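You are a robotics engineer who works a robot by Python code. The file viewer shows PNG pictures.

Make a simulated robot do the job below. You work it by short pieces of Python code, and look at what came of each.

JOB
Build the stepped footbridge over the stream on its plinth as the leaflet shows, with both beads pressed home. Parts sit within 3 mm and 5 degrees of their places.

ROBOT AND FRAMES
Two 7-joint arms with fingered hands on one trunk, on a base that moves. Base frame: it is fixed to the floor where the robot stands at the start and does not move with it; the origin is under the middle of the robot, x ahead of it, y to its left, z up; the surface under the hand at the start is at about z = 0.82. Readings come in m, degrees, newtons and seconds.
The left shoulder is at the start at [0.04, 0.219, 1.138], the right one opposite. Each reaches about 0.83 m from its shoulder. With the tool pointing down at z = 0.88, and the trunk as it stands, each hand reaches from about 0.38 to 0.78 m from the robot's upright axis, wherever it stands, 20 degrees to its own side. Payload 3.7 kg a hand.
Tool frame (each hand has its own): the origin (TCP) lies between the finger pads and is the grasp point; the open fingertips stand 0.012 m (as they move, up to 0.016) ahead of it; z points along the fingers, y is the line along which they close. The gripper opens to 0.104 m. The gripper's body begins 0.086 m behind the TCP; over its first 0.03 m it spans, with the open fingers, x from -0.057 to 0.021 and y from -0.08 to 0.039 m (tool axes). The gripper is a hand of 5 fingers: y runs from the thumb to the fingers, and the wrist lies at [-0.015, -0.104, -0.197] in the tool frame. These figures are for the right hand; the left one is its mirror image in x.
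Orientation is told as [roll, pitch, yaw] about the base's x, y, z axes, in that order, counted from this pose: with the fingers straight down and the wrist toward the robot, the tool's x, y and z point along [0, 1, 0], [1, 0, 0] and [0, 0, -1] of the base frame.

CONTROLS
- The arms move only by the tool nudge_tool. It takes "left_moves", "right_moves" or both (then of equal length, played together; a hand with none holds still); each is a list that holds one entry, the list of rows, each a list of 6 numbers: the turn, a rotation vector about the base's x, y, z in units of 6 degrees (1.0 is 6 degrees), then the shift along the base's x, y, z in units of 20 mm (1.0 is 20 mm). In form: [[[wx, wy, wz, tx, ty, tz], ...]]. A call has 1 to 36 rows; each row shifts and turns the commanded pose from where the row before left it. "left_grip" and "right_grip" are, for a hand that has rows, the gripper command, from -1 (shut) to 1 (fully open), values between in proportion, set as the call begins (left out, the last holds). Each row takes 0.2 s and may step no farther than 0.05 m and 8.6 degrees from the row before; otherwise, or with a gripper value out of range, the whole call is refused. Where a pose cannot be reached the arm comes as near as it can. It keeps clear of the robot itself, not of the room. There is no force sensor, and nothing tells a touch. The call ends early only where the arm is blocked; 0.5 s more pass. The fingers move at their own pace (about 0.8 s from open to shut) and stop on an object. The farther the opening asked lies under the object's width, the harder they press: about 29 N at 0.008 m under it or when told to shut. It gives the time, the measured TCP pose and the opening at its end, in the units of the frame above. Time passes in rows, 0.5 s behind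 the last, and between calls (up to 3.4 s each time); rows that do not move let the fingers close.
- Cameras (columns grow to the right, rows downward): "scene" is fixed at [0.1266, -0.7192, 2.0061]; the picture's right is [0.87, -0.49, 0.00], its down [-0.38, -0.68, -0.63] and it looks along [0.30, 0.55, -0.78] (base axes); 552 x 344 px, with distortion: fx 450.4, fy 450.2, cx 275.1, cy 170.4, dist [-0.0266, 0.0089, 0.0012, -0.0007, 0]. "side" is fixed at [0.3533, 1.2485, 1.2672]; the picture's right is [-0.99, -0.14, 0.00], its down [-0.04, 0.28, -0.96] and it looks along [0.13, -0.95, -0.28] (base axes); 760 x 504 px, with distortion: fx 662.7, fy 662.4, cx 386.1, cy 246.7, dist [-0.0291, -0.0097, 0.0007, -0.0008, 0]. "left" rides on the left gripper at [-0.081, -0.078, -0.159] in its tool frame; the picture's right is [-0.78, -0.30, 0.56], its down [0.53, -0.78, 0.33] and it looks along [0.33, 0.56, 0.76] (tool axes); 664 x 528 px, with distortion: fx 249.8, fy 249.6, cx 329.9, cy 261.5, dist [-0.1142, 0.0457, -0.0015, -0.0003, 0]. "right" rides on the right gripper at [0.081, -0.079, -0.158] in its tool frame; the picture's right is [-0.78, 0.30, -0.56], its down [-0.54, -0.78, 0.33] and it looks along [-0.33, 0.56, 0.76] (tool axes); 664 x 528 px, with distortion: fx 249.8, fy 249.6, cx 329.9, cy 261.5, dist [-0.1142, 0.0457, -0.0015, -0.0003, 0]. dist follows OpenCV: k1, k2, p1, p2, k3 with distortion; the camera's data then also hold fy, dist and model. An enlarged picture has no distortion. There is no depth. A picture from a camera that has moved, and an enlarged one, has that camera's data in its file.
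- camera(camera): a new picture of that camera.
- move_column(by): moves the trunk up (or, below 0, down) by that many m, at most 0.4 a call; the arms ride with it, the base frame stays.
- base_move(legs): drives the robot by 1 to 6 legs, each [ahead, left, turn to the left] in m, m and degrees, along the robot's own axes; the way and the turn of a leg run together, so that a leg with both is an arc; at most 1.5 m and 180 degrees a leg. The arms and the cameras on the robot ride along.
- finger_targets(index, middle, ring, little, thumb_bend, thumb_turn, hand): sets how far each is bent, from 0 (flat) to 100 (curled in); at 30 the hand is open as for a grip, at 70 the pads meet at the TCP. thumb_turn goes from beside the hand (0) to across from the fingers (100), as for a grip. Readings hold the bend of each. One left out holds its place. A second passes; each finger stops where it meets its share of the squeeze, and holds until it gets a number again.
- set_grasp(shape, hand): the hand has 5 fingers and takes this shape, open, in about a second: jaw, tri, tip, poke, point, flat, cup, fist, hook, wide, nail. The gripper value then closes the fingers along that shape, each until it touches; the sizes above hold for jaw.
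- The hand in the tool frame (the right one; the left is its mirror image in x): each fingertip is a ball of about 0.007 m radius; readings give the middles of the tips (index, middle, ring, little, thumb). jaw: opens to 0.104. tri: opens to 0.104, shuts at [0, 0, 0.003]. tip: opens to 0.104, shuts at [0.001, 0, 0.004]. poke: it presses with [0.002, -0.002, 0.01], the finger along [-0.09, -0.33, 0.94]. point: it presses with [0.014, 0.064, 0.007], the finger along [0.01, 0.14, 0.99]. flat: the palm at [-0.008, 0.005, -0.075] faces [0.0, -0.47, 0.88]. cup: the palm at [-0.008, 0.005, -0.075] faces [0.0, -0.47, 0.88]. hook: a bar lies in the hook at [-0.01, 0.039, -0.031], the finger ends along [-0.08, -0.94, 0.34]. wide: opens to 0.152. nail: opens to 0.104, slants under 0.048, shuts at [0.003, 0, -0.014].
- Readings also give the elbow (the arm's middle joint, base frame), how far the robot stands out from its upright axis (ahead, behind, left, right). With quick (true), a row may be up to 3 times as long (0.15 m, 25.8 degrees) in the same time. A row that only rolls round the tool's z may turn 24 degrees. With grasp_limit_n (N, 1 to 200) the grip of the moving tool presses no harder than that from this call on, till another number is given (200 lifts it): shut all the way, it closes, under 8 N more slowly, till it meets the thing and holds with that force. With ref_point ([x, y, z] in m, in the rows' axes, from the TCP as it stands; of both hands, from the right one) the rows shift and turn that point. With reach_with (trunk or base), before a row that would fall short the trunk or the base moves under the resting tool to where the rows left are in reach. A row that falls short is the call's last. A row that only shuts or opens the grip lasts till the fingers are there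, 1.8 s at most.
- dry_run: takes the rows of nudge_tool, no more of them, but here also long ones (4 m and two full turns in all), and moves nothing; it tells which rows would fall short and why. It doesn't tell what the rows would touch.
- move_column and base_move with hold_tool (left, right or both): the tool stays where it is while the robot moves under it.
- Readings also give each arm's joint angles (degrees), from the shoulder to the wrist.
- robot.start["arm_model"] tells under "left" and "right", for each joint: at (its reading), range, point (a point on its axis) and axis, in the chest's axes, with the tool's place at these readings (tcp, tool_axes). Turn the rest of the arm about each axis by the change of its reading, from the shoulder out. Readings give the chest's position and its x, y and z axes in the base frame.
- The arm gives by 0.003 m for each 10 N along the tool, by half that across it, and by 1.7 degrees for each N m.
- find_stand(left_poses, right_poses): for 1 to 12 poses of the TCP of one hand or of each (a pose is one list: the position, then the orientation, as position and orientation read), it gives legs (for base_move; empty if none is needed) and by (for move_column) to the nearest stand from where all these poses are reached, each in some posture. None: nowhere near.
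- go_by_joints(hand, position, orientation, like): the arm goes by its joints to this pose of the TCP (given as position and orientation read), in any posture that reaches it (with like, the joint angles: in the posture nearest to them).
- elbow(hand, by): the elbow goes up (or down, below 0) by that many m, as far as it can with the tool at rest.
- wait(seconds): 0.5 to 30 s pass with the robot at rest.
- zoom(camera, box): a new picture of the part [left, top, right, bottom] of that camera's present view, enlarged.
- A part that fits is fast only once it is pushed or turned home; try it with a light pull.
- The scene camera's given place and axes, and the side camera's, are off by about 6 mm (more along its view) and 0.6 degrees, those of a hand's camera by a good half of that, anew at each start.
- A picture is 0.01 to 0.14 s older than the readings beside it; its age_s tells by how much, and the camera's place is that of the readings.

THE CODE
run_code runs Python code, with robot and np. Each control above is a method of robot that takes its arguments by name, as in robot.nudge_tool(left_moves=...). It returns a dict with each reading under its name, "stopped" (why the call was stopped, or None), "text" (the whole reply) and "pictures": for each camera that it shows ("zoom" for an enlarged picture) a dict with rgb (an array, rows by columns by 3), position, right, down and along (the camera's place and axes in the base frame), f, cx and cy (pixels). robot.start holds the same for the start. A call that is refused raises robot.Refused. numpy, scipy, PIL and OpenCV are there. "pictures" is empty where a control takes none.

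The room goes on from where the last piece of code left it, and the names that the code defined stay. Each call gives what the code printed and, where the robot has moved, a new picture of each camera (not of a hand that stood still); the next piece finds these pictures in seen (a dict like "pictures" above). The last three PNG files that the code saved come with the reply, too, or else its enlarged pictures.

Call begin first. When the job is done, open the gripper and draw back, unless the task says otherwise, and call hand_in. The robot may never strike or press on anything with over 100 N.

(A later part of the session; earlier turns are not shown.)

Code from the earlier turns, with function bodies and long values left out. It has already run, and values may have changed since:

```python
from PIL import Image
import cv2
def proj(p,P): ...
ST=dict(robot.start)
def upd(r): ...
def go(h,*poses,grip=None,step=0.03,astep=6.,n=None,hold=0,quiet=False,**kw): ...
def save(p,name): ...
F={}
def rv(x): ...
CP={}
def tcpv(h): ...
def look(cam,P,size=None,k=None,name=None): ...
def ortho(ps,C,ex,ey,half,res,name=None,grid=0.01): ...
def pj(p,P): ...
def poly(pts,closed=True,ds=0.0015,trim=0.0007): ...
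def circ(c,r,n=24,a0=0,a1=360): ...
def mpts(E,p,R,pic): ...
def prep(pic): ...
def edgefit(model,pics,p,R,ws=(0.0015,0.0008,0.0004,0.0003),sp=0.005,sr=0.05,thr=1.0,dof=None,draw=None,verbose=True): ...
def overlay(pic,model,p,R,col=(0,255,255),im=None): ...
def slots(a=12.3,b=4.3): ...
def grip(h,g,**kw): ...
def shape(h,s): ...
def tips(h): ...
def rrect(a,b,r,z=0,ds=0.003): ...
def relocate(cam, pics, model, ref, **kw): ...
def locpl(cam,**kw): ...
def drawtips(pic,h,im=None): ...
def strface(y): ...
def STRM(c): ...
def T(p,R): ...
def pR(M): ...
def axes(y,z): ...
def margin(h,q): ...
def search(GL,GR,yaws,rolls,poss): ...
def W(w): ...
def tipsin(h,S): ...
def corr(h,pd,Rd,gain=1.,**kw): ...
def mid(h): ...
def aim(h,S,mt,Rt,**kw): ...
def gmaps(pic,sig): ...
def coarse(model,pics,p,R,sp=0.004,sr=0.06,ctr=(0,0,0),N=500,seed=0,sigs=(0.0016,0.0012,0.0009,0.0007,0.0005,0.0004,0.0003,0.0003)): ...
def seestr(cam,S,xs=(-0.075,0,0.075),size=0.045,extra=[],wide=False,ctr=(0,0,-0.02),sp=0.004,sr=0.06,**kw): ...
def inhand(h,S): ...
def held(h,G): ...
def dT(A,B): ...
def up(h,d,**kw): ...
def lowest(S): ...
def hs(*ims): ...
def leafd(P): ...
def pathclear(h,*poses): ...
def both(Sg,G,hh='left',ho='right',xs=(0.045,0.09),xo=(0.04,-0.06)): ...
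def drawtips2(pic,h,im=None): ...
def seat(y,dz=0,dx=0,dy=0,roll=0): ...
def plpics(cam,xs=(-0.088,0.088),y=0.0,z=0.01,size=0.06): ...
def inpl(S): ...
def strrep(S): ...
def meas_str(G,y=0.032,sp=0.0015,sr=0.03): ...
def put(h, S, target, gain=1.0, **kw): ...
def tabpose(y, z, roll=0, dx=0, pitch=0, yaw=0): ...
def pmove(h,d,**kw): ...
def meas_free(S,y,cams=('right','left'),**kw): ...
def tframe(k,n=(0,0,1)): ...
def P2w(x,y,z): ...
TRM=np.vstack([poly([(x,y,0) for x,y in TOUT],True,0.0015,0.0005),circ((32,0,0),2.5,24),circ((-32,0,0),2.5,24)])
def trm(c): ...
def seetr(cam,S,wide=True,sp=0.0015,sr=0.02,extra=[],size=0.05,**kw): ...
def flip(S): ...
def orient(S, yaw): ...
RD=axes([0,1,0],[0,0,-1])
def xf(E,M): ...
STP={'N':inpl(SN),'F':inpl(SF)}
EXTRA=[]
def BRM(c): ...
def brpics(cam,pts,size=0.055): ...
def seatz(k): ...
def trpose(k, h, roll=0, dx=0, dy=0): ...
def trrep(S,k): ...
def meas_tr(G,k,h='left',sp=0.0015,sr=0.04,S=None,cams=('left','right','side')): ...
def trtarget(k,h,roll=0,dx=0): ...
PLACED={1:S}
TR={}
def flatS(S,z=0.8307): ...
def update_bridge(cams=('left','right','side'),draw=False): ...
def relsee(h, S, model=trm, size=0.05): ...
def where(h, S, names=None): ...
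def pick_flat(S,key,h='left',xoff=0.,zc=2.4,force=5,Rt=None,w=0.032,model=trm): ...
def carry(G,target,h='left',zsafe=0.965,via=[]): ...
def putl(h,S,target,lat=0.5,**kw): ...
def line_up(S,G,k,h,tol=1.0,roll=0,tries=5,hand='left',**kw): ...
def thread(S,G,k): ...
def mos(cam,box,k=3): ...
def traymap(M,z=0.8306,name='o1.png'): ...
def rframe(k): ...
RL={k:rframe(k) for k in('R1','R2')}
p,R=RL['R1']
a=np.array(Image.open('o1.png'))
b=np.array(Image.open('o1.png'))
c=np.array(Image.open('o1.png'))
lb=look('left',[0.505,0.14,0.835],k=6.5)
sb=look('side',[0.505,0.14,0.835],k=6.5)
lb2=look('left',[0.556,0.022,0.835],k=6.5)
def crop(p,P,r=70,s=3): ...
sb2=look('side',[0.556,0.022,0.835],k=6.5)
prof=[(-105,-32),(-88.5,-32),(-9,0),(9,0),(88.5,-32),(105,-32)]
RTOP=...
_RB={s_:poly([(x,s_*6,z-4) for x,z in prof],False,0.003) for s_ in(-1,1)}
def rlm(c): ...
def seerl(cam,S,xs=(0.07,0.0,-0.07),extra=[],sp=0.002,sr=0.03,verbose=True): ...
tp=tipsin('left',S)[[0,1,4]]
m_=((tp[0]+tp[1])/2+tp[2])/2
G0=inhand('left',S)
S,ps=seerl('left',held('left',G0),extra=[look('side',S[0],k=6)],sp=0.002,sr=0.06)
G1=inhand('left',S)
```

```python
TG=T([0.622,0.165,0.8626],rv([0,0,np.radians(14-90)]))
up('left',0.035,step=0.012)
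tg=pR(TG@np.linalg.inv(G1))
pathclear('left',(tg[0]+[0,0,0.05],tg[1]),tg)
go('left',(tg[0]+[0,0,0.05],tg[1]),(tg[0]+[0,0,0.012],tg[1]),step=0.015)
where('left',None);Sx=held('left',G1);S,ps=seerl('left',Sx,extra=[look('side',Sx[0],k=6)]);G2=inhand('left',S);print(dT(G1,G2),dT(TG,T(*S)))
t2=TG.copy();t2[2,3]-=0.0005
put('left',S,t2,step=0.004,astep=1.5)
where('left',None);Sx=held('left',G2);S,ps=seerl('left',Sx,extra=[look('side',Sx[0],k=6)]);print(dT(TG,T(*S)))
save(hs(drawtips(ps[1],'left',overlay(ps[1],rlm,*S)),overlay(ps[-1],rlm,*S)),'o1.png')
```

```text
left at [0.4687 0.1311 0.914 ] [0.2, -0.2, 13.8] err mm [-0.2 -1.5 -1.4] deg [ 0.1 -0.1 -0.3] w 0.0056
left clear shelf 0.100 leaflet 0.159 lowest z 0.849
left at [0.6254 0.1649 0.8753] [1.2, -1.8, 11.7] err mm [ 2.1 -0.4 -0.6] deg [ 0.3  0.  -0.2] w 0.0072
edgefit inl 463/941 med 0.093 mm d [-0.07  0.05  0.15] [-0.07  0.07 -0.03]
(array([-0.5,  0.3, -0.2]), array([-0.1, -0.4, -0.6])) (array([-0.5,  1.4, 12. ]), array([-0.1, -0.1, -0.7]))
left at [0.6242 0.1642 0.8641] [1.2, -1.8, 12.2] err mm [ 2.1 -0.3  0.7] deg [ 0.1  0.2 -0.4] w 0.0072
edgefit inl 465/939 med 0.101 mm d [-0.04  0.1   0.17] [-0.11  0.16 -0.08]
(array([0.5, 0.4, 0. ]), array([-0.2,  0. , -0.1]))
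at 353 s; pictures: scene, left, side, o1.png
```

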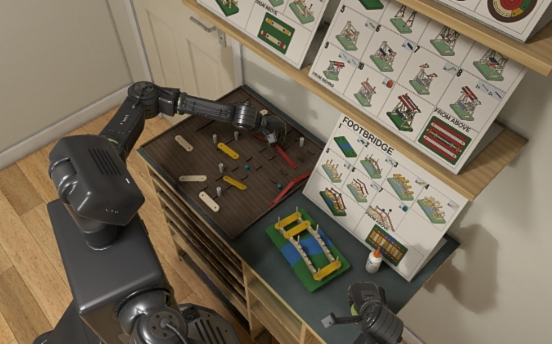

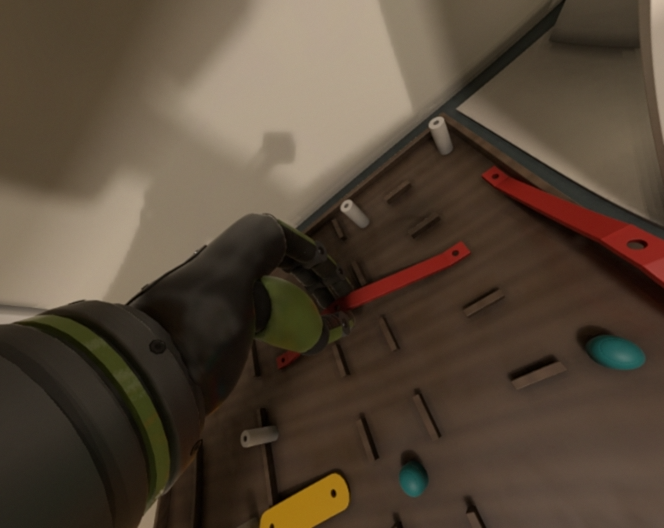

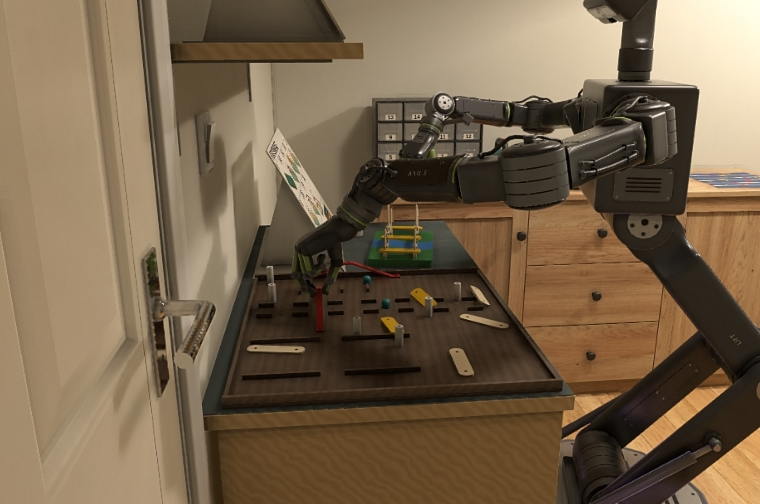

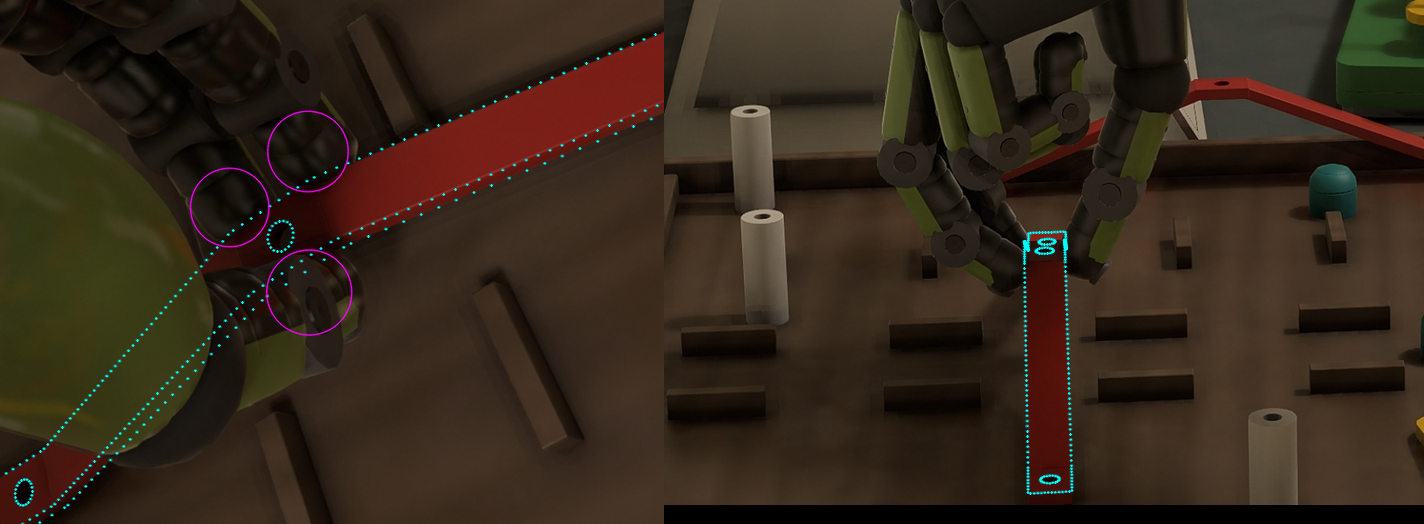

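```python
grip('left',W(0.024));up('left',0.04,step=0.012)
where('left',None);S,ps=seerl('left',S,extra=[look('side',S[0],k=6)]);RL['R1']=S;print(dT(TG,T(*S)))
for n,v in(('R1a',(0.096,0,-0.032)),('R1m',(0,0,0)),('R1b',(-0.096,0,-0.032))): F[n]=S[0]+S[1]@v
up('left',0.02)
go('left',([0.50,0.22,0.92],[0,0,20]))
G1=pick_flat(orient(TR['Y3'],21),'Y3',xoff=3.0,w=0.029,zc=2.3)
```

```text
left at [0.6229 0.164  0.9027] [1.2, -1.8, 12.2] err mm [ 0.8 -0.5 -0.7] deg [ 0.1  0.2 -0.4] w 0.0231
edgefit inl 522/919 med 0.092 mm d [-0.15  0.01  0.3 ] [-0.06 -0.23 -0.19]
(array([ 0.4,  0.2, -0. ]), array([-0. , -0. , -0.2]))
left at [0.6215 0.1626 0.9233] [1.2, -1.8, 12.2] err mm [-0.6 -1.9 -0.1] deg [ 0.1  0.2 -0.4] w 0.0231
left at [0.501  0.2208 0.9202] [-0.2, -0.2, 20.0] err mm [1.  0.8 0.2] deg [-0.1 -0.3 -0. ] w 0.0231
pre [[2.7, 21.9, 5.3], [2.9, -21.8, 6.7]]
down [[3.1, 20.9, 1.7], [3.1, -22.8, 3.1]]
closed 0.0172
edgefit inl 265/470 med 0.064 mm d [-0.06 -0.02  0.09] [-0.39  0.43 -0.05]
lifted 0.0169 [[3.4, 16.0, 0.1], [3.7, -15.7, 3.7]] [0.4803 0.2366 0.8501] (array([ 0.8, -1.9, -0.6]), array([ 1.3,  2.3, -0.3]))
at 370 s; pictures: scene, left, side, o1.png
```

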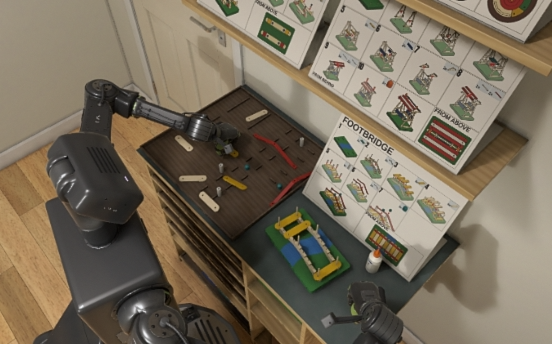

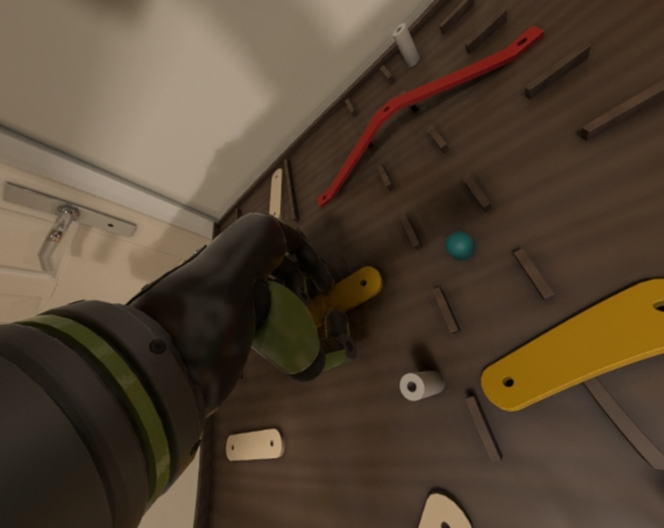

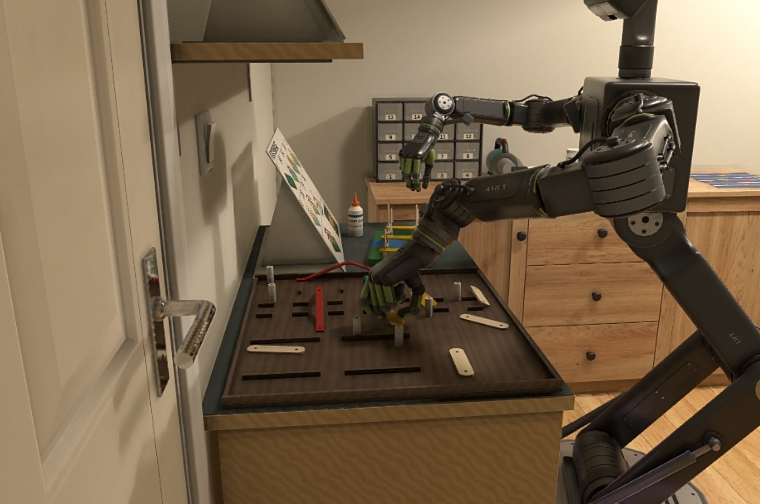

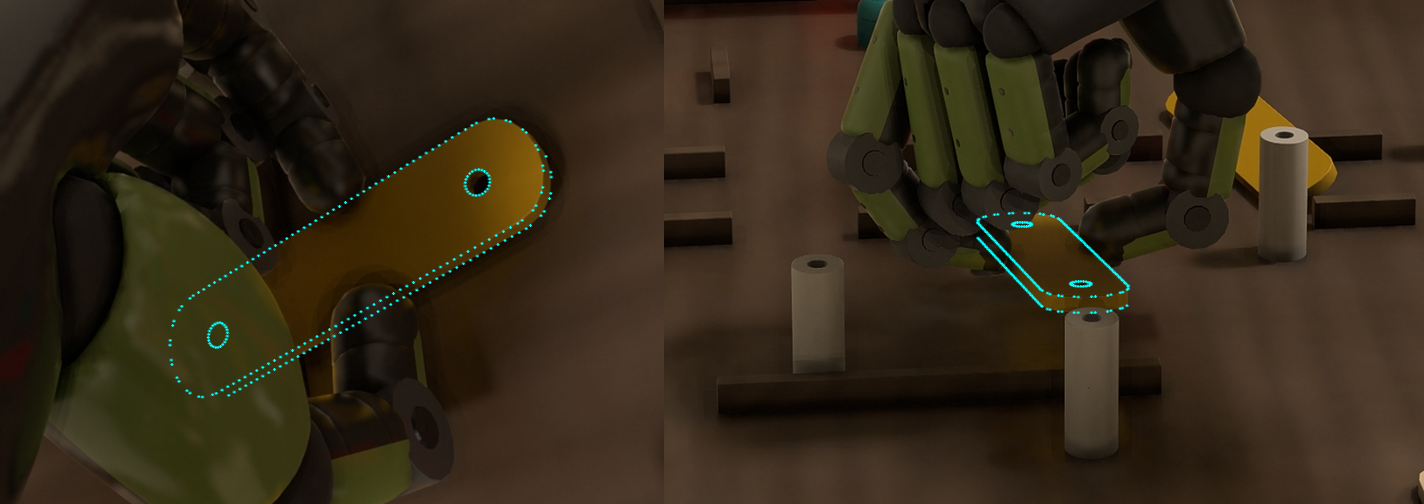

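```python
_ub=update_bridge
def update_bridge(**kw):
    ps=_ub(**kw)
    for nm in 'NF': STP[nm][0,3]=np.clip(STP[nm][0,3]+0.0004,-0.0003,0.0003)
    return ps
def place_short(G1,k,roll,h1=11,h2=2.5,wopen=0.030):
    carry(G1,trtarget(k,50,roll));update_bridge()
    S,G2,o,ps=meas_tr(G1,k,sr=0.07);print(dT(G1,G2))
    putl('left',S,trtarget(k,22,roll),lat=1,step=0.006,astep=2,quiet=True)
    S,G2,o,ps=meas_tr(G2,k)
    S,G3,o,ok=line_up(S,G2,k,h1,roll=roll)
    if not ok: return S,G3,False
    putl('left',S,trtarget(k,h2,roll),step=0.003,astep=2,quiet=True)
    S,G4,o,ps=meas_tr(G3,k,sr=0.06);print(dT(G3,G4))
    if o[:,2].max()<6.2 and np.hypot(o[:,0],o[:,1]).max()<1.6:
        grip('left',W(wopen))
        S,_,o,ps=meas_tr(None,k,S=pR(trtarget(k,0)))
        return S,None,np.abs(o[:,2]).max()<0.9
    return S,G4,False
S,G4,ok=place_short(G1,7,4);print(ok)
```

```text
left clear shelf 0.095 leaflet 0.138 lowest z 0.824
left at [ 0.5228 -0.2638  0.912 ] [-2.2, -2.8, -85.8] err mm [ 2.7 -1.7 -0.6] deg [-0.2 -0.   0. ] w 0.0169
plinth vs map (array([-0., -0., -0.]), array([ 0., -0., -0.]))
tabs [-88.12 -31.52  -9.4 ] [ 87.88 -32.12  -9.4 ] rot [ 0.  -0.  -0.2]
tabs [-87.89  32.52  -9.4 ] [88.11 31.95 -9.4 ] rot [-0.    0.   -0.19]
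edgefit inl 219/700 med 0.160 mm d [-0.01  0.   -0.14] [ 1.17  0.26 -0.1 ]
holes vs pegs N [ 4.26  3.44 46.85] F [ 3.8   3.28 50.47] tilt [4.4 3.2 0.3]
(array([ 0.1, -0.4, -0.2]), array([0.3, 3.3, 0.3]))
edgefit inl 280/702 med 0.118 mm d [ 0.01 -0.05 -0.06] [ 0.73  0.16 -0.15]
holes vs pegs N [-0.58 -0.46 22.4 ] F [-0.86 -0.53 23.84] tilt [0.7 1.3 0.2]
edgefit inl 288/702 med 0.104 mm d [-0.11 -0.14 -0.09] [ 0.83  0.2  -0.23]
holes vs pegs N [ 0.8  -1.84  9.13] F [ 0.9  -1.91  9.19] tilt [ 4.1  0.  -0.1]
edgefit inl 241/702 med 0.141 mm d [-0.04 -0.09 -0.06] [ 0.49  0.06 -0.1 ]
holes vs pegs N [-0.32 -0.38 11.33] F [-0.79 -0.45 11.5 ] tilt [6.  0.2 0.4]
edgefit inl 215/702 med 0.150 mm d [-0.11  0.36 -0.05] [-0.16 -0.02  0.66]
holes vs pegs N [-0.49  0.4   1.92] F [-0.76  0.31  3.93] tilt [4.  1.8 0.2]
(array([ 0.2, -0.5,  0.2]), array([-0. ,  1.1,  0.2]))
edgefit inl 269/702 med 0.131 mm d [0.01 0.05 0.07] [ 0.5  -0.12  0.06]
holes vs pegs N [-0.67  0.34  0.13] F [-0.53  0.28 -0.03] tilt [-0.3 -0.1 -0.1]
True
at 384 s; pictures: scene, left, side, o1.png
```

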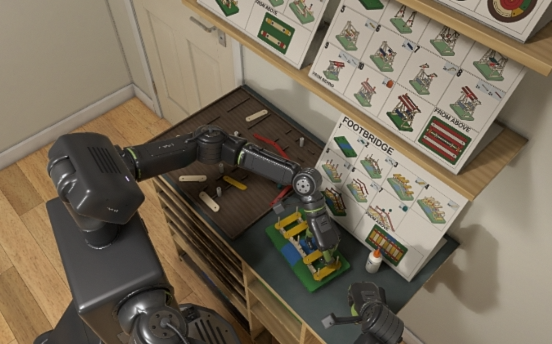

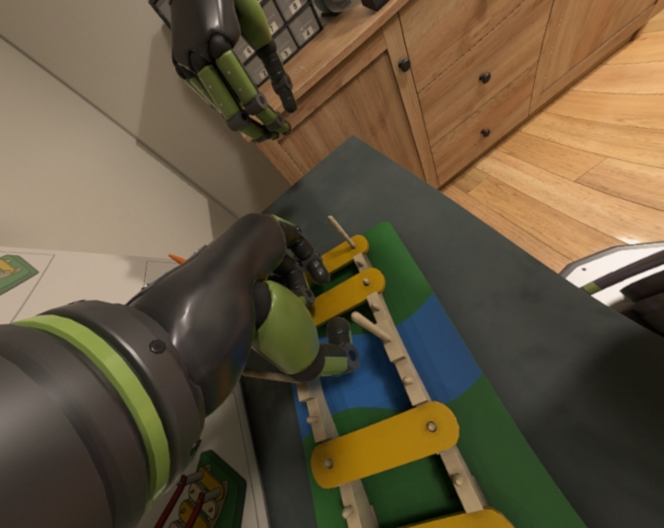

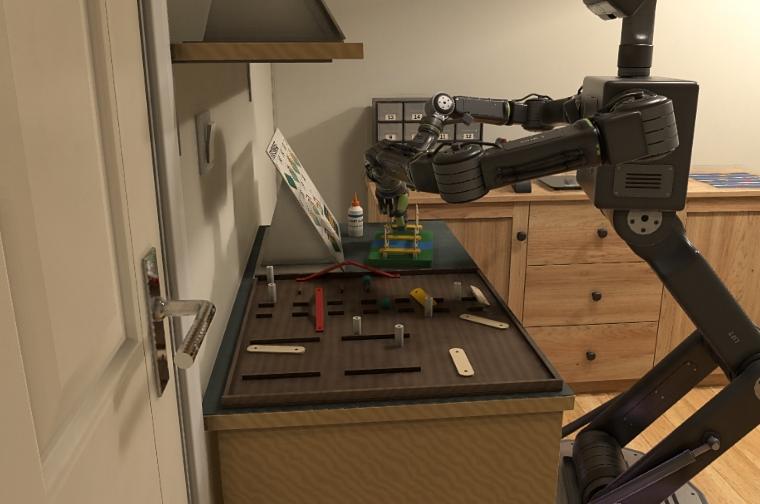

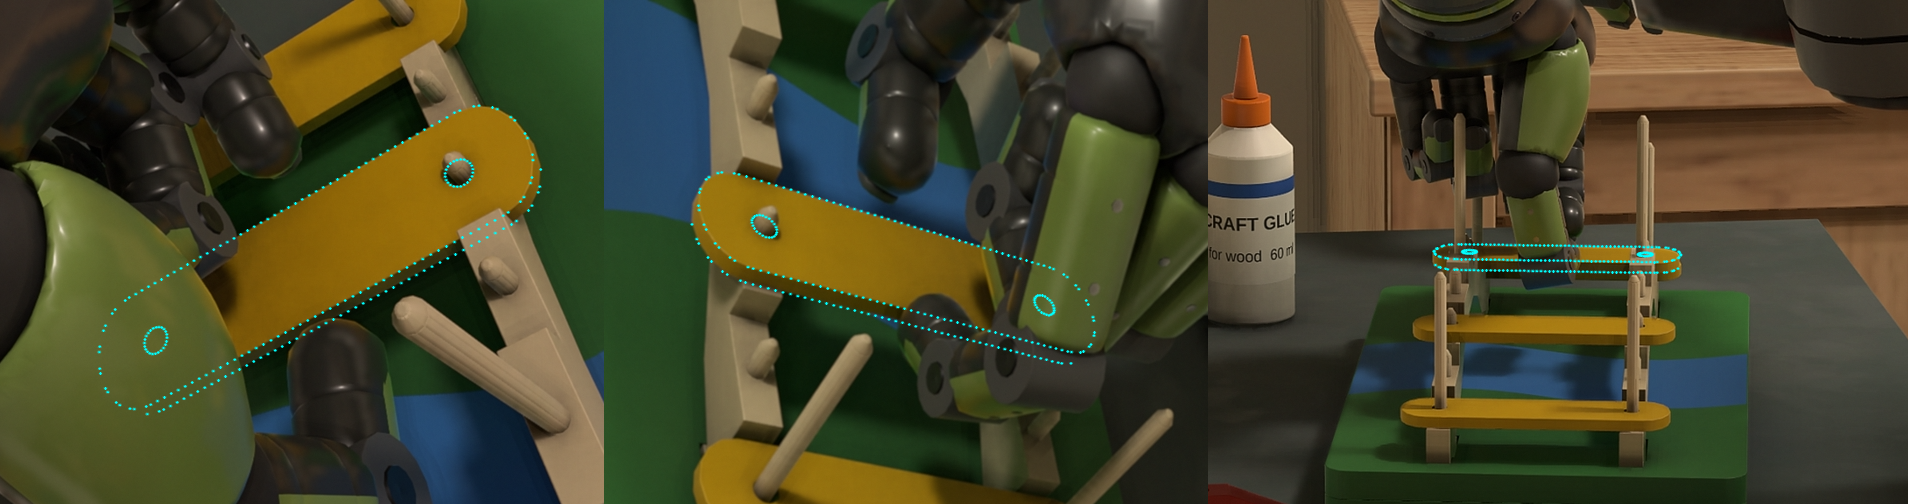

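```python
up('left',0.085,step=0.015)
EXTRA.append((TRM,inpl(S)));PLACED[7]=S
go('left',([0.47,0.0,0.96],[0,0,-75]),([0.452,0.108,0.91],[0,0,-63]))
shape('left','tip');grip('left',W(0.006));upd(robot.wait(seconds=0.5));print(tips('left')[[0,4]])
where('left',None)
S0_=tframe('Y2',(0.459,0.235,0.857));ps=[look('left',S0_[0],0.05),look('side',S0_[0],k=6.5)]
Sx=edgefit(trm,ps,*S0_,ws=(0.0008,0.0004,0.0003));print(Sx);TR['Y2']=Sx
save(hs(*[overlay(q,trm,*Sx) for q in ps]),'o1.png')
```

```text
left at [ 0.518  -0.2618  0.951 ] [-7.0, -3.7, -86.7] err mm [ 0.4 -3.1 -0.9] deg [-0.3  0.  -0.1] w 0.0306
left at [0.4545 0.1088 0.9091] [0.3, -0.2, -63.1] err mm [ 2.5  0.8 -0.9] deg [-0.  -0.4 -0.1] w 0.0306
[[-0.001   0.0101  0.0045]
 [ 0.0002 -0.012   0.0035]]
edgefit inl 105/426 med 0.071 mm d [-0.24 -0.15 -0.24] [-1.72  1.84  0.37]
(array([0.4383, 0.1027, 0.8358]), array([[-0.4606, -0.7442,  0.4839],
       [ 0.8875, -0.3773,  0.2645],
       [-0.0142,  0.5512,  0.8342]]))
at 394 s; pictures: scene, left, side, o1.png
```

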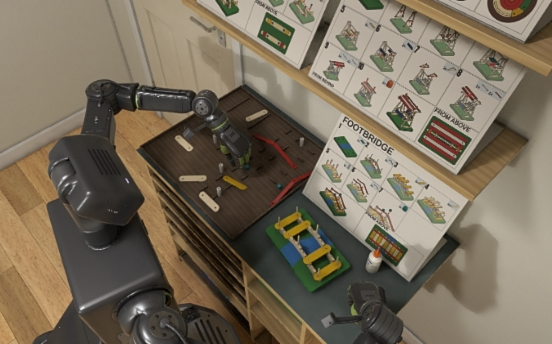

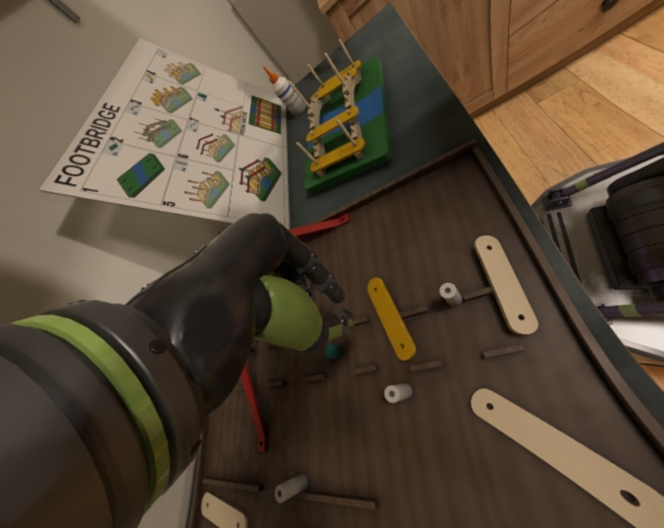

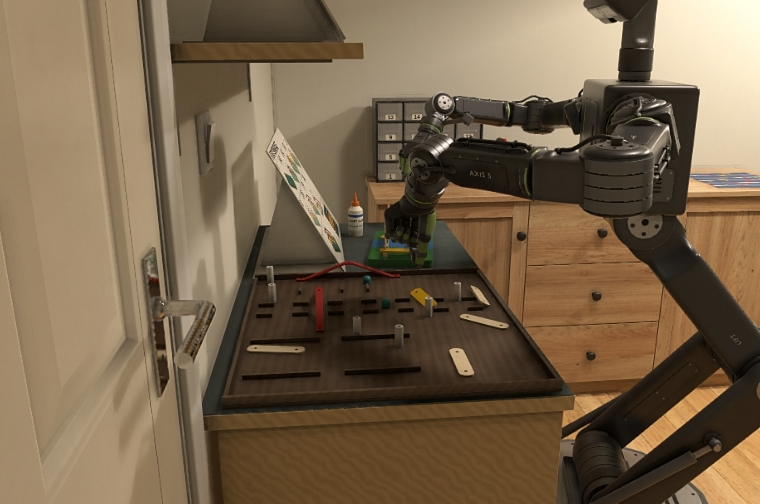

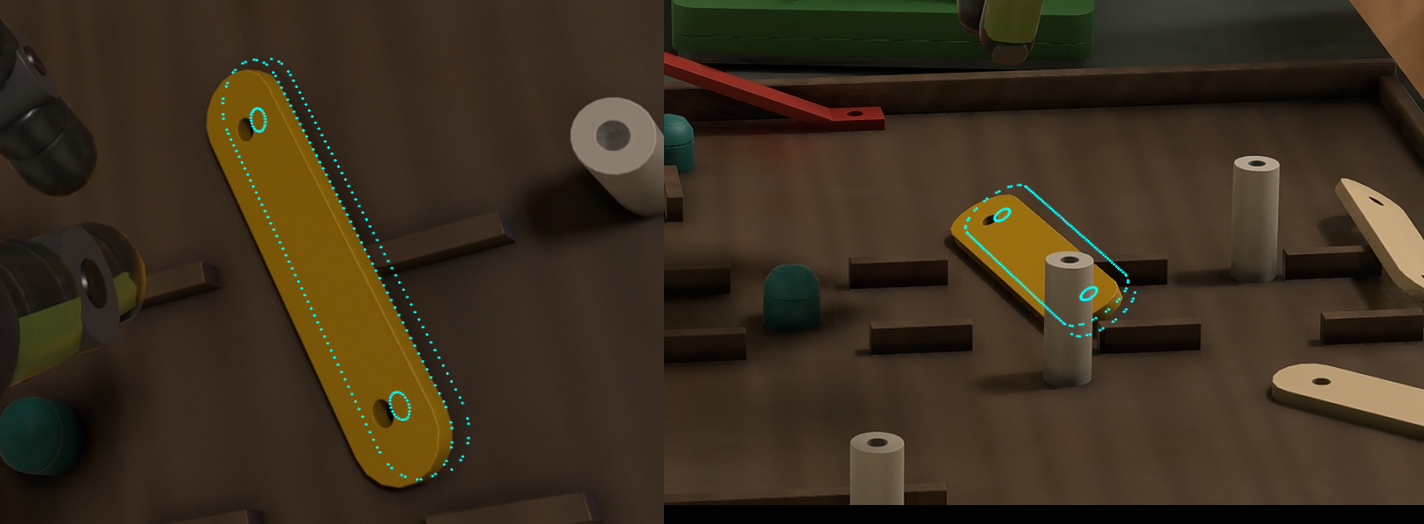

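```python
for n in('Y2a','Y2b','C1a','C1b'): F.pop(n,None)
Sx=coarse(trm,ps,S0_[0]+[0.002,0.001,-0.001],S0_[1],sp=0.0015,sr=0.1,N=500);Sx=edgefit(trm,ps,*Sx,ws=(0.0008,0.0004,0.0003));print(Sx);TR['Y2']=Sx
ux=-Sx[1][:,0]*[1,1,0];ux/=np.linalg.norm(ux);lo=Sx[1][:,2]*[1,1,0];lo/=np.linalg.norm(lo);print(ux,lo)
Rt=axes(ux,[0,0,-1])
def tipto(h,P,Rt,**kw): return corr(h,np.array(P)-Rt@mid(h),Rt,**kw)
C0=Sx[0]+Sx[1][:,2]*0.007
tipto('left',C0+[0,0,0.012],Rt,step=0.012);where('left',None);print(tipsin('left',Sx)[[0,4]].tolist())
tipto('left',C0-Sx[1][:,2]*0.001,Rt,step=0.004);where('left',None);print(tipsin('left',Sx)[[0,4]].tolist())
d=lo*0.005+[0,0,0.8307+0.0058-(C0[2]-0.0009)];print(d)
up('left',d,n=4);where('left',None)
S,ps=seetr('left',flatS((Sx[0]+lo*0.005,Sx[1])),extra=[look('side',Sx[0],k=6.5)],sp=0.002,sr=0.1);print(S,tipsin('left',S)[[0,4]].tolist())
save(hs(*[overlay(q,trm,*S) for q in ps]),'o1.png')
```

```text
edgefit inl 343/424 med 0.072 mm d [0.08 0.05 0.02] [-0.14  0.27  0.02]
(array([0.4418, 0.1044, 0.835 ]), array([[-0.4634, -0.7984,  0.3844],
       [ 0.8862, -0.4184,  0.1992],
       [ 0.0018,  0.4329,  0.9014]]))
[ 0.4634 -0.8862 -0.    ] [0.8879 0.46   0.    ]
left at [0.4443 0.1016 0.8575] [0.0, 0.3, -62.6] err mm [ 1.6 -3.2 -0.2] deg [ 0.2 -0.1 -0.3] w 0.0064
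[[-13.8, 6.8, 15.0], [7.7, 7.1, 17.4]]
left at [0.4443 0.1065 0.8468] [-0.5, -0.1, -62.0] err mm [ 1.4 -1.9  1.3] deg [-0.2  0.3  0.1] w 0.0064
[[-10.8, 0.8, 8.0], [10.9, 1.2, 10.1]]
[ 0.0044  0.0023 -0.0039]
left at [0.4502 0.1073 0.8454] [-0.2, -0.4, -62.0] err mm [ 2.9 -3.4  3.8] deg [-0.4 -0.1  0.1] w 0.0051
edgefit inl 290/424 med 0.067 mm d [-0.03  0.12  0.09] [-0.27  0.73  0.09]
(array([0.4419, 0.1044, 0.835 ]), array([[-0.4586, -0.8023,  0.382 ],
       [ 0.8886, -0.4135,  0.1982],
       [-0.0011,  0.4304,  0.9026]])) [[-10.3, -4.4, 8.8], [9.9, -4.1, 10.3]]
at 397 s; pictures: scene, left, side, o1.png
```

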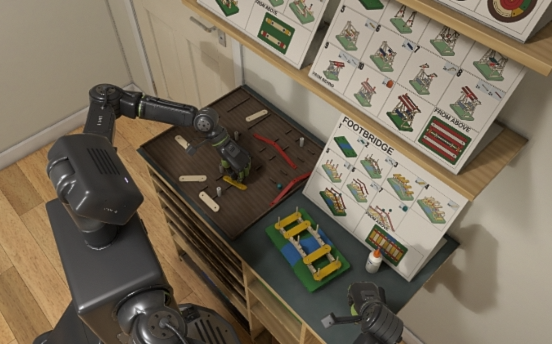

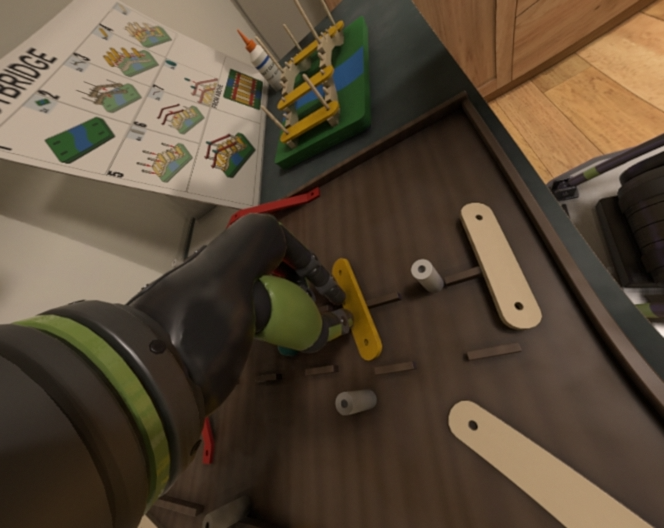

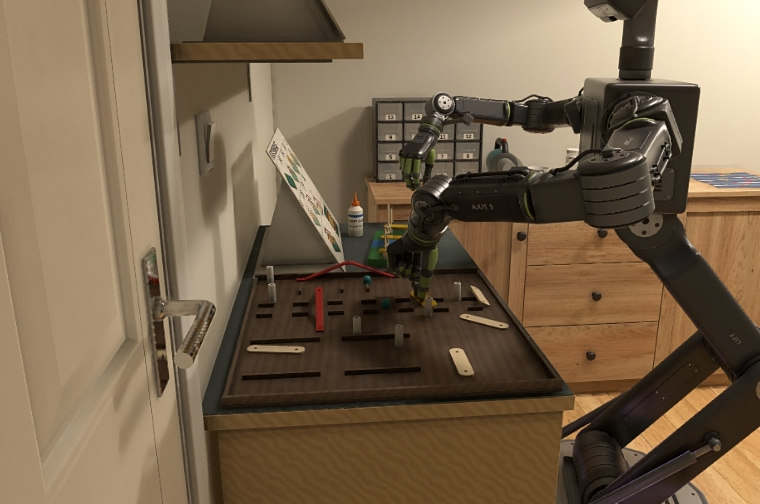

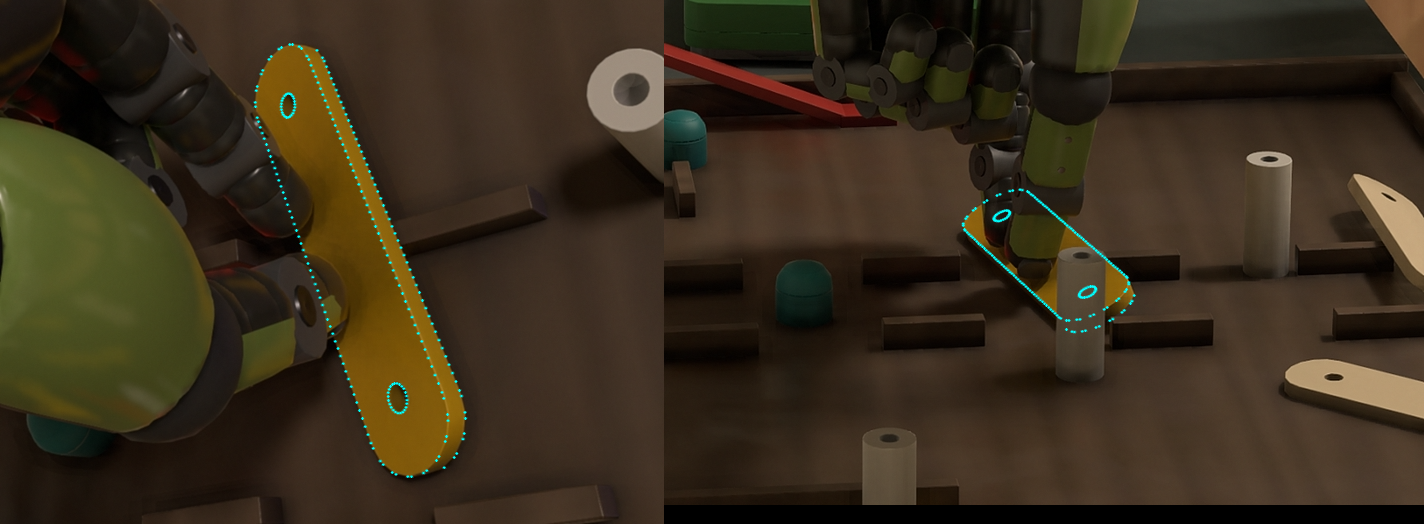

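```python
up('left',0.018,step=0.008)
E0=Sx[0]+Sx[1][:,1]*0.011;print(E0)
st=np.r_[(E0-lo*0.012)[:2],0.8266+0.017]
tipto('left',st+[0,0,0.015],Rt,step=0.01);where('left',None)
tipto('left',st,Rt,step=0.005);where('left',None);p,R=tcpv('left');print(p+tips('left')[[0,4]]@R.T)
up('left',lo*0.014,n=7)
up('left',0.02,step=0.01);where('left',None)
S,ps=seetr('left',flatS((Sx[0]+lo*0.004,Sx[1])),extra=[look('side',Sx[0],k=6.5)],sp=0.003,sr=0.1);print(S)
save(hs(*[overlay(q,trm,*S) for q in ps]),'o1.png')
```

```text
left at [0.4478 0.1085 0.8598] [-0.4, -0.2, -62.0] err mm [ 0.5 -2.2  0.2] deg [-0.3  0.2  0.1] w 0.0068
[0.433  0.0998 0.8398]
left at [0.4219 0.0949 0.8605] [0.1, 0.2, -62.6] err mm [-0.7 -1.3 -1.1] deg [-0.1  0.2 -0.1] w 0.0068
left at [0.4234 0.0946 0.8476] [0.2, -0.3, -62.1] err mm [ 1.  -0.8 -0. ] deg [-0.3 -0.1  0.2] w 0.0068
[[0.4285 0.084  0.8436]
 [0.4186 0.1037 0.8452]]
left at [0.4369 0.0998 0.8471] [0.2, -0.3, -62.1] err mm [ 2.1 -2.  -0.5] deg [-0.3 -0.1  0.2] w 0.0068
left at [0.4373 0.0992 0.8671] [0.4, -0.1, -62.2] err mm [ 2.5 -2.6 -0.5] deg [ 0.  -0.2  0.1] w 0.0068
edgefit inl 315/470 med 0.067 mm d [-0.03 -0.05  0.03] [ 0.32 -0.66 -0.01]
(array([0.444 , 0.1055, 0.8307]), array([[-0.4105, -0.9118, -0.0044],
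       [ 0.9118, -0.4105, -0.0019],
       [-0.    , -0.0048,  1.    ]]))
at 403 s; pictures: scene, left, side, o1.png
```

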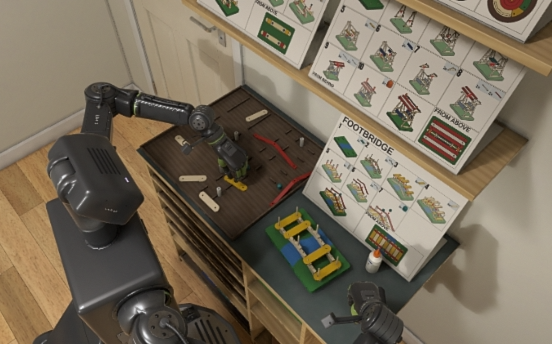

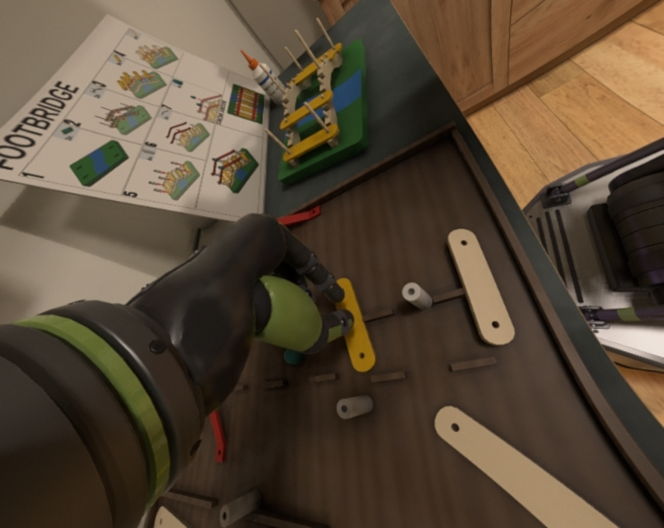

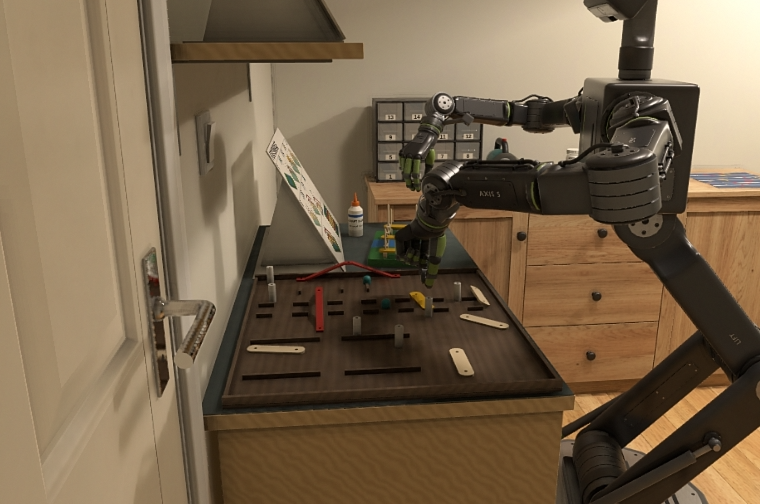

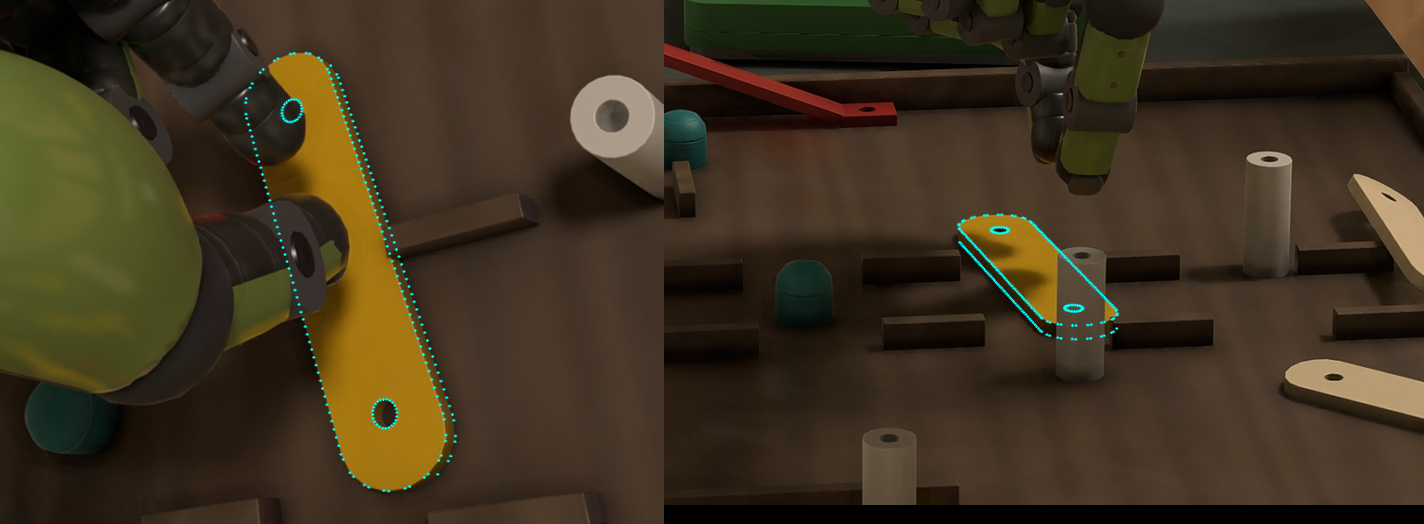

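```python
Y2=orient(flatS(S),24)
up('left',0.03)
go('left',([0.455,0.085,0.90],[0,0,24]))
def pinch_flat(S,h='left',xoff=0.,zc=2.4,force=5,w=0.029):
    if ST[h+'_shape']!='nail': shape(h,'nail')
    grip(h,W(w));CP.pop(h,None)
    aim(h,S,[xoff,0,45],RD,quiet=True);aim(h,S,[xoff,0,13],RD,step=0.012,quiet=True)
    Sx=where(h,S);aim(h,Sx,[xoff,0,6.5],RD,step=0.005,quiet=True)
    Sx=where(h,S);aim(h,Sx,[xoff,0,zc],RD,step=0.004,quiet=True)
    Sx=where(h,S);print('down',tipsin(h,Sx)[[0,4]].tolist());G0=inhand(h,Sx)
    grip(h,-1,grasp_limit_n=force);upd(robot.wait(seconds=1.5));print('closed',ST[h+'_gripper_width']);return G0
G0=pinch_flat(Y2,xoff=26)
up('left',0.003,quiet=True);up('left',Y2[1][:,0]*0.052,step=0.008);up('left',-0.002,quiet=True)
grip('left',W(0.031));up('left',0.03,step=0.01)
where('left',None);Sg=(Y2[0]+Y2[1][:,0]*0.052,Y2[1])
S,ps=seetr('left',Sg,extra=[look('side',Sg[0],k=6.5)],sp=0.003,sr=0.06);print(S)
save(hs(*[overlay(q,trm,*S) for q in ps]),'o1.png')
```

```text
left at [0.4367 0.0997 0.8983] [0.3, -0.2, -62.1] err mm [ 1.9 -2.1  0.7] deg [-0.1 -0.2  0.2] w 0.0068
left at [0.4571 0.0838 0.8998] [0.1, -0.1, 24.0] err mm [ 2.1 -1.2 -0.2] deg [ 0.1 -0.1  0. ] w 0.0068
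down [[26.3, 21.4, 2.0], [26.9, -21.9, 3.1]]
closed 0.0181
left at [0.4751 0.0355 0.8208] [0.3, 0.3, 24.4] err mm [ 1.3 -1.7 -0.5] deg [0.  0.3 0. ] w 0.0176
left at [0.4746 0.0355 0.8473] [0.5, 0.3, 24.5] err mm [ 0.8 -1.7 -2. ] deg [0.2 0.4 0.1] w 0.0317
edgefit inl 345/472 med 0.072 mm d [-0.03  0.02  0.03] [-0.03  0.01  0.03]
(array([0.465 , 0.0581, 0.8307]), array([[ 0.3949,  0.9187, -0.003 ],
       [-0.9187,  0.3949, -0.0014],
       [-0.0001,  0.0033,  1.    ]]))
at 423 s; pictures: scene, left, side, o1.png
```

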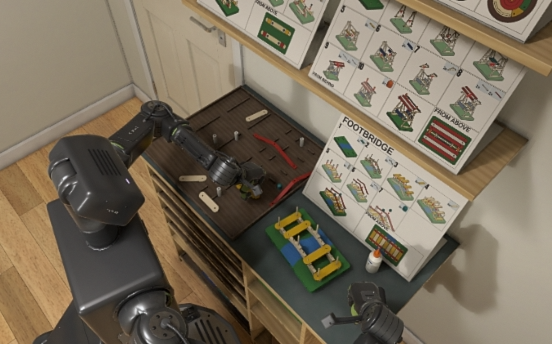

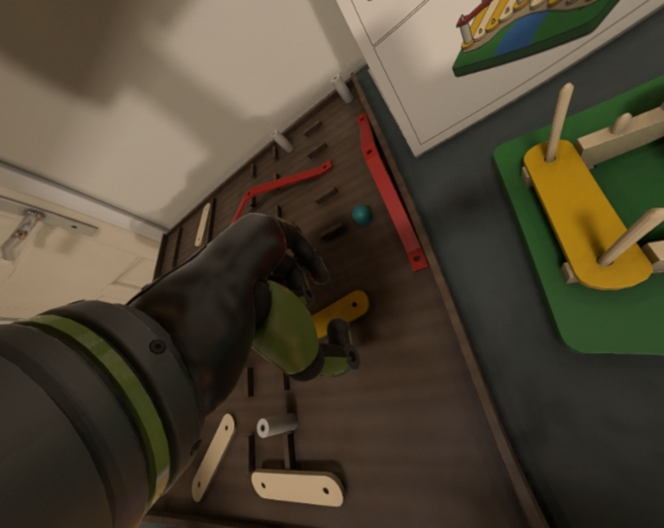

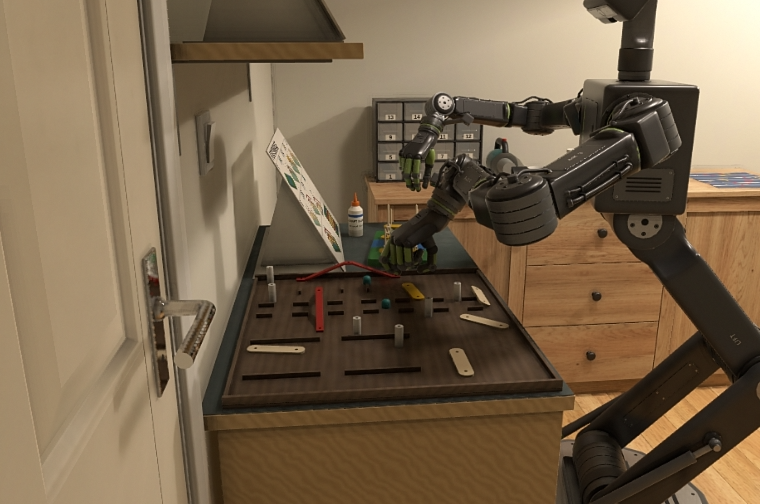

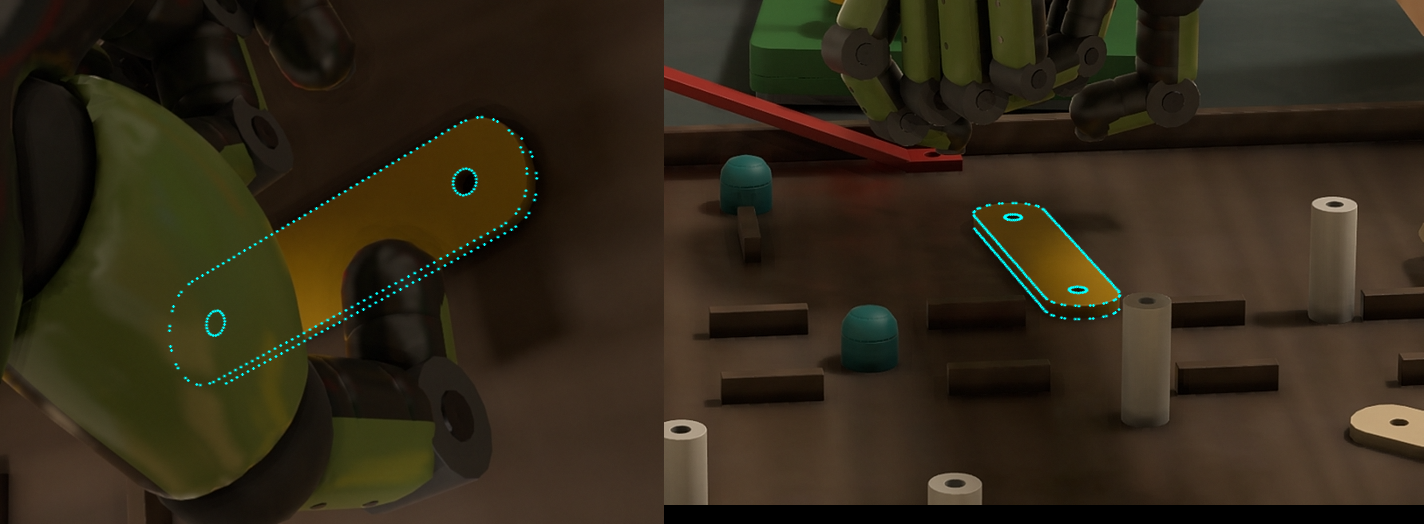

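```python
G1=pick_flat(flatS(S),'Y2',xoff=3.0,w=0.029)
carry(G1,trtarget(5,64));update_bridge()
S,G2,o,ps=meas_tr(G1,5,sr=0.07);print(dT(G1,G2))
S,G3,o,ok=line_up(S,G2,5,52.5)
if ok:
    putl('left',S,trtarget(5,42),step=0.003,astep=2,quiet=True)
    S,G4,o,ps=meas_tr(G3,5,sr=0.06);print(dT(G3,G4))
```

```text
pre [[3.1, 23.0, 5.8], [3.4, -20.9, 6.2]]
down [[2.4, 22.5, 3.0], [2.8, -21.4, 3.4]]
closed 0.0171
edgefit inl 241/470 med 0.074 mm d [-0.02  0.18 -0.1 ] [0.15 0.33 0.09]
lifted 0.0173 [[4.4, 16.2, 3.4], [3.7, -15.7, 5.7]] [0.4631 0.0565 0.8466] (array([-0.2, -0.9, -0.6]), array([1.3, 3.5, 0.2]))
left clear shelf 0.083 leaflet 0.141 lowest z 0.821
left at [ 0.5144 -0.217   0.9442] [-3.2, 1.4, -86.1] err mm [-1.5 -2.8  0.1] deg [ 0.1 -0.2  0.1] w 0.017
plinth vs map (array([0.3, 0.1, 0. ]), array([ 0., -0., -0.]))
tabs [-87.75 -31.52  -9.4 ] [ 88.25 -32.08  -9.4 ] rot [ 0.   -0.   -0.18]
tabs [-87.63  32.58  -9.4 ] [88.37 31.9  -9.4 ] rot [ 0.   -0.   -0.22]
edgefit inl 231/702 med 0.142 mm d [ 0.05  0.29 -0.07] [1.18 0.15 0.26]
holes vs pegs N [ 3.73  1.26 61.24] F [ 4.57  0.98 66.75] tilt [-0.5  4.9 -0.7]
(array([-0.1, -0.4, -0.2]), array([ 0. ,  5.1, -0.6]))
edgefit inl 239/702 med 0.117 mm d [ 0.07 -0.04  0.03] [ 0.52  0.26 -0.1 ]
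holes vs pegs N [-0.37  0.22 52.19] F [-0.36  0.18 52.26] tilt [ 0.1  0.1 -0. ]
edgefit inl 212/708 med 0.172 mm d [ 0.11  0.14 -0.06] [0.57 0.06 0.  ]
holes vs pegs N [-0.21  0.11 44.47] F [-0.21 -0.44 36.44] tilt [-3.3 -7.2 -0.2]
(array([ 0.2,  0.9, -1. ]), array([-3.4, -7.1, -0.4]))
at 441 s; pictures: scene, left, side, o1.png
```

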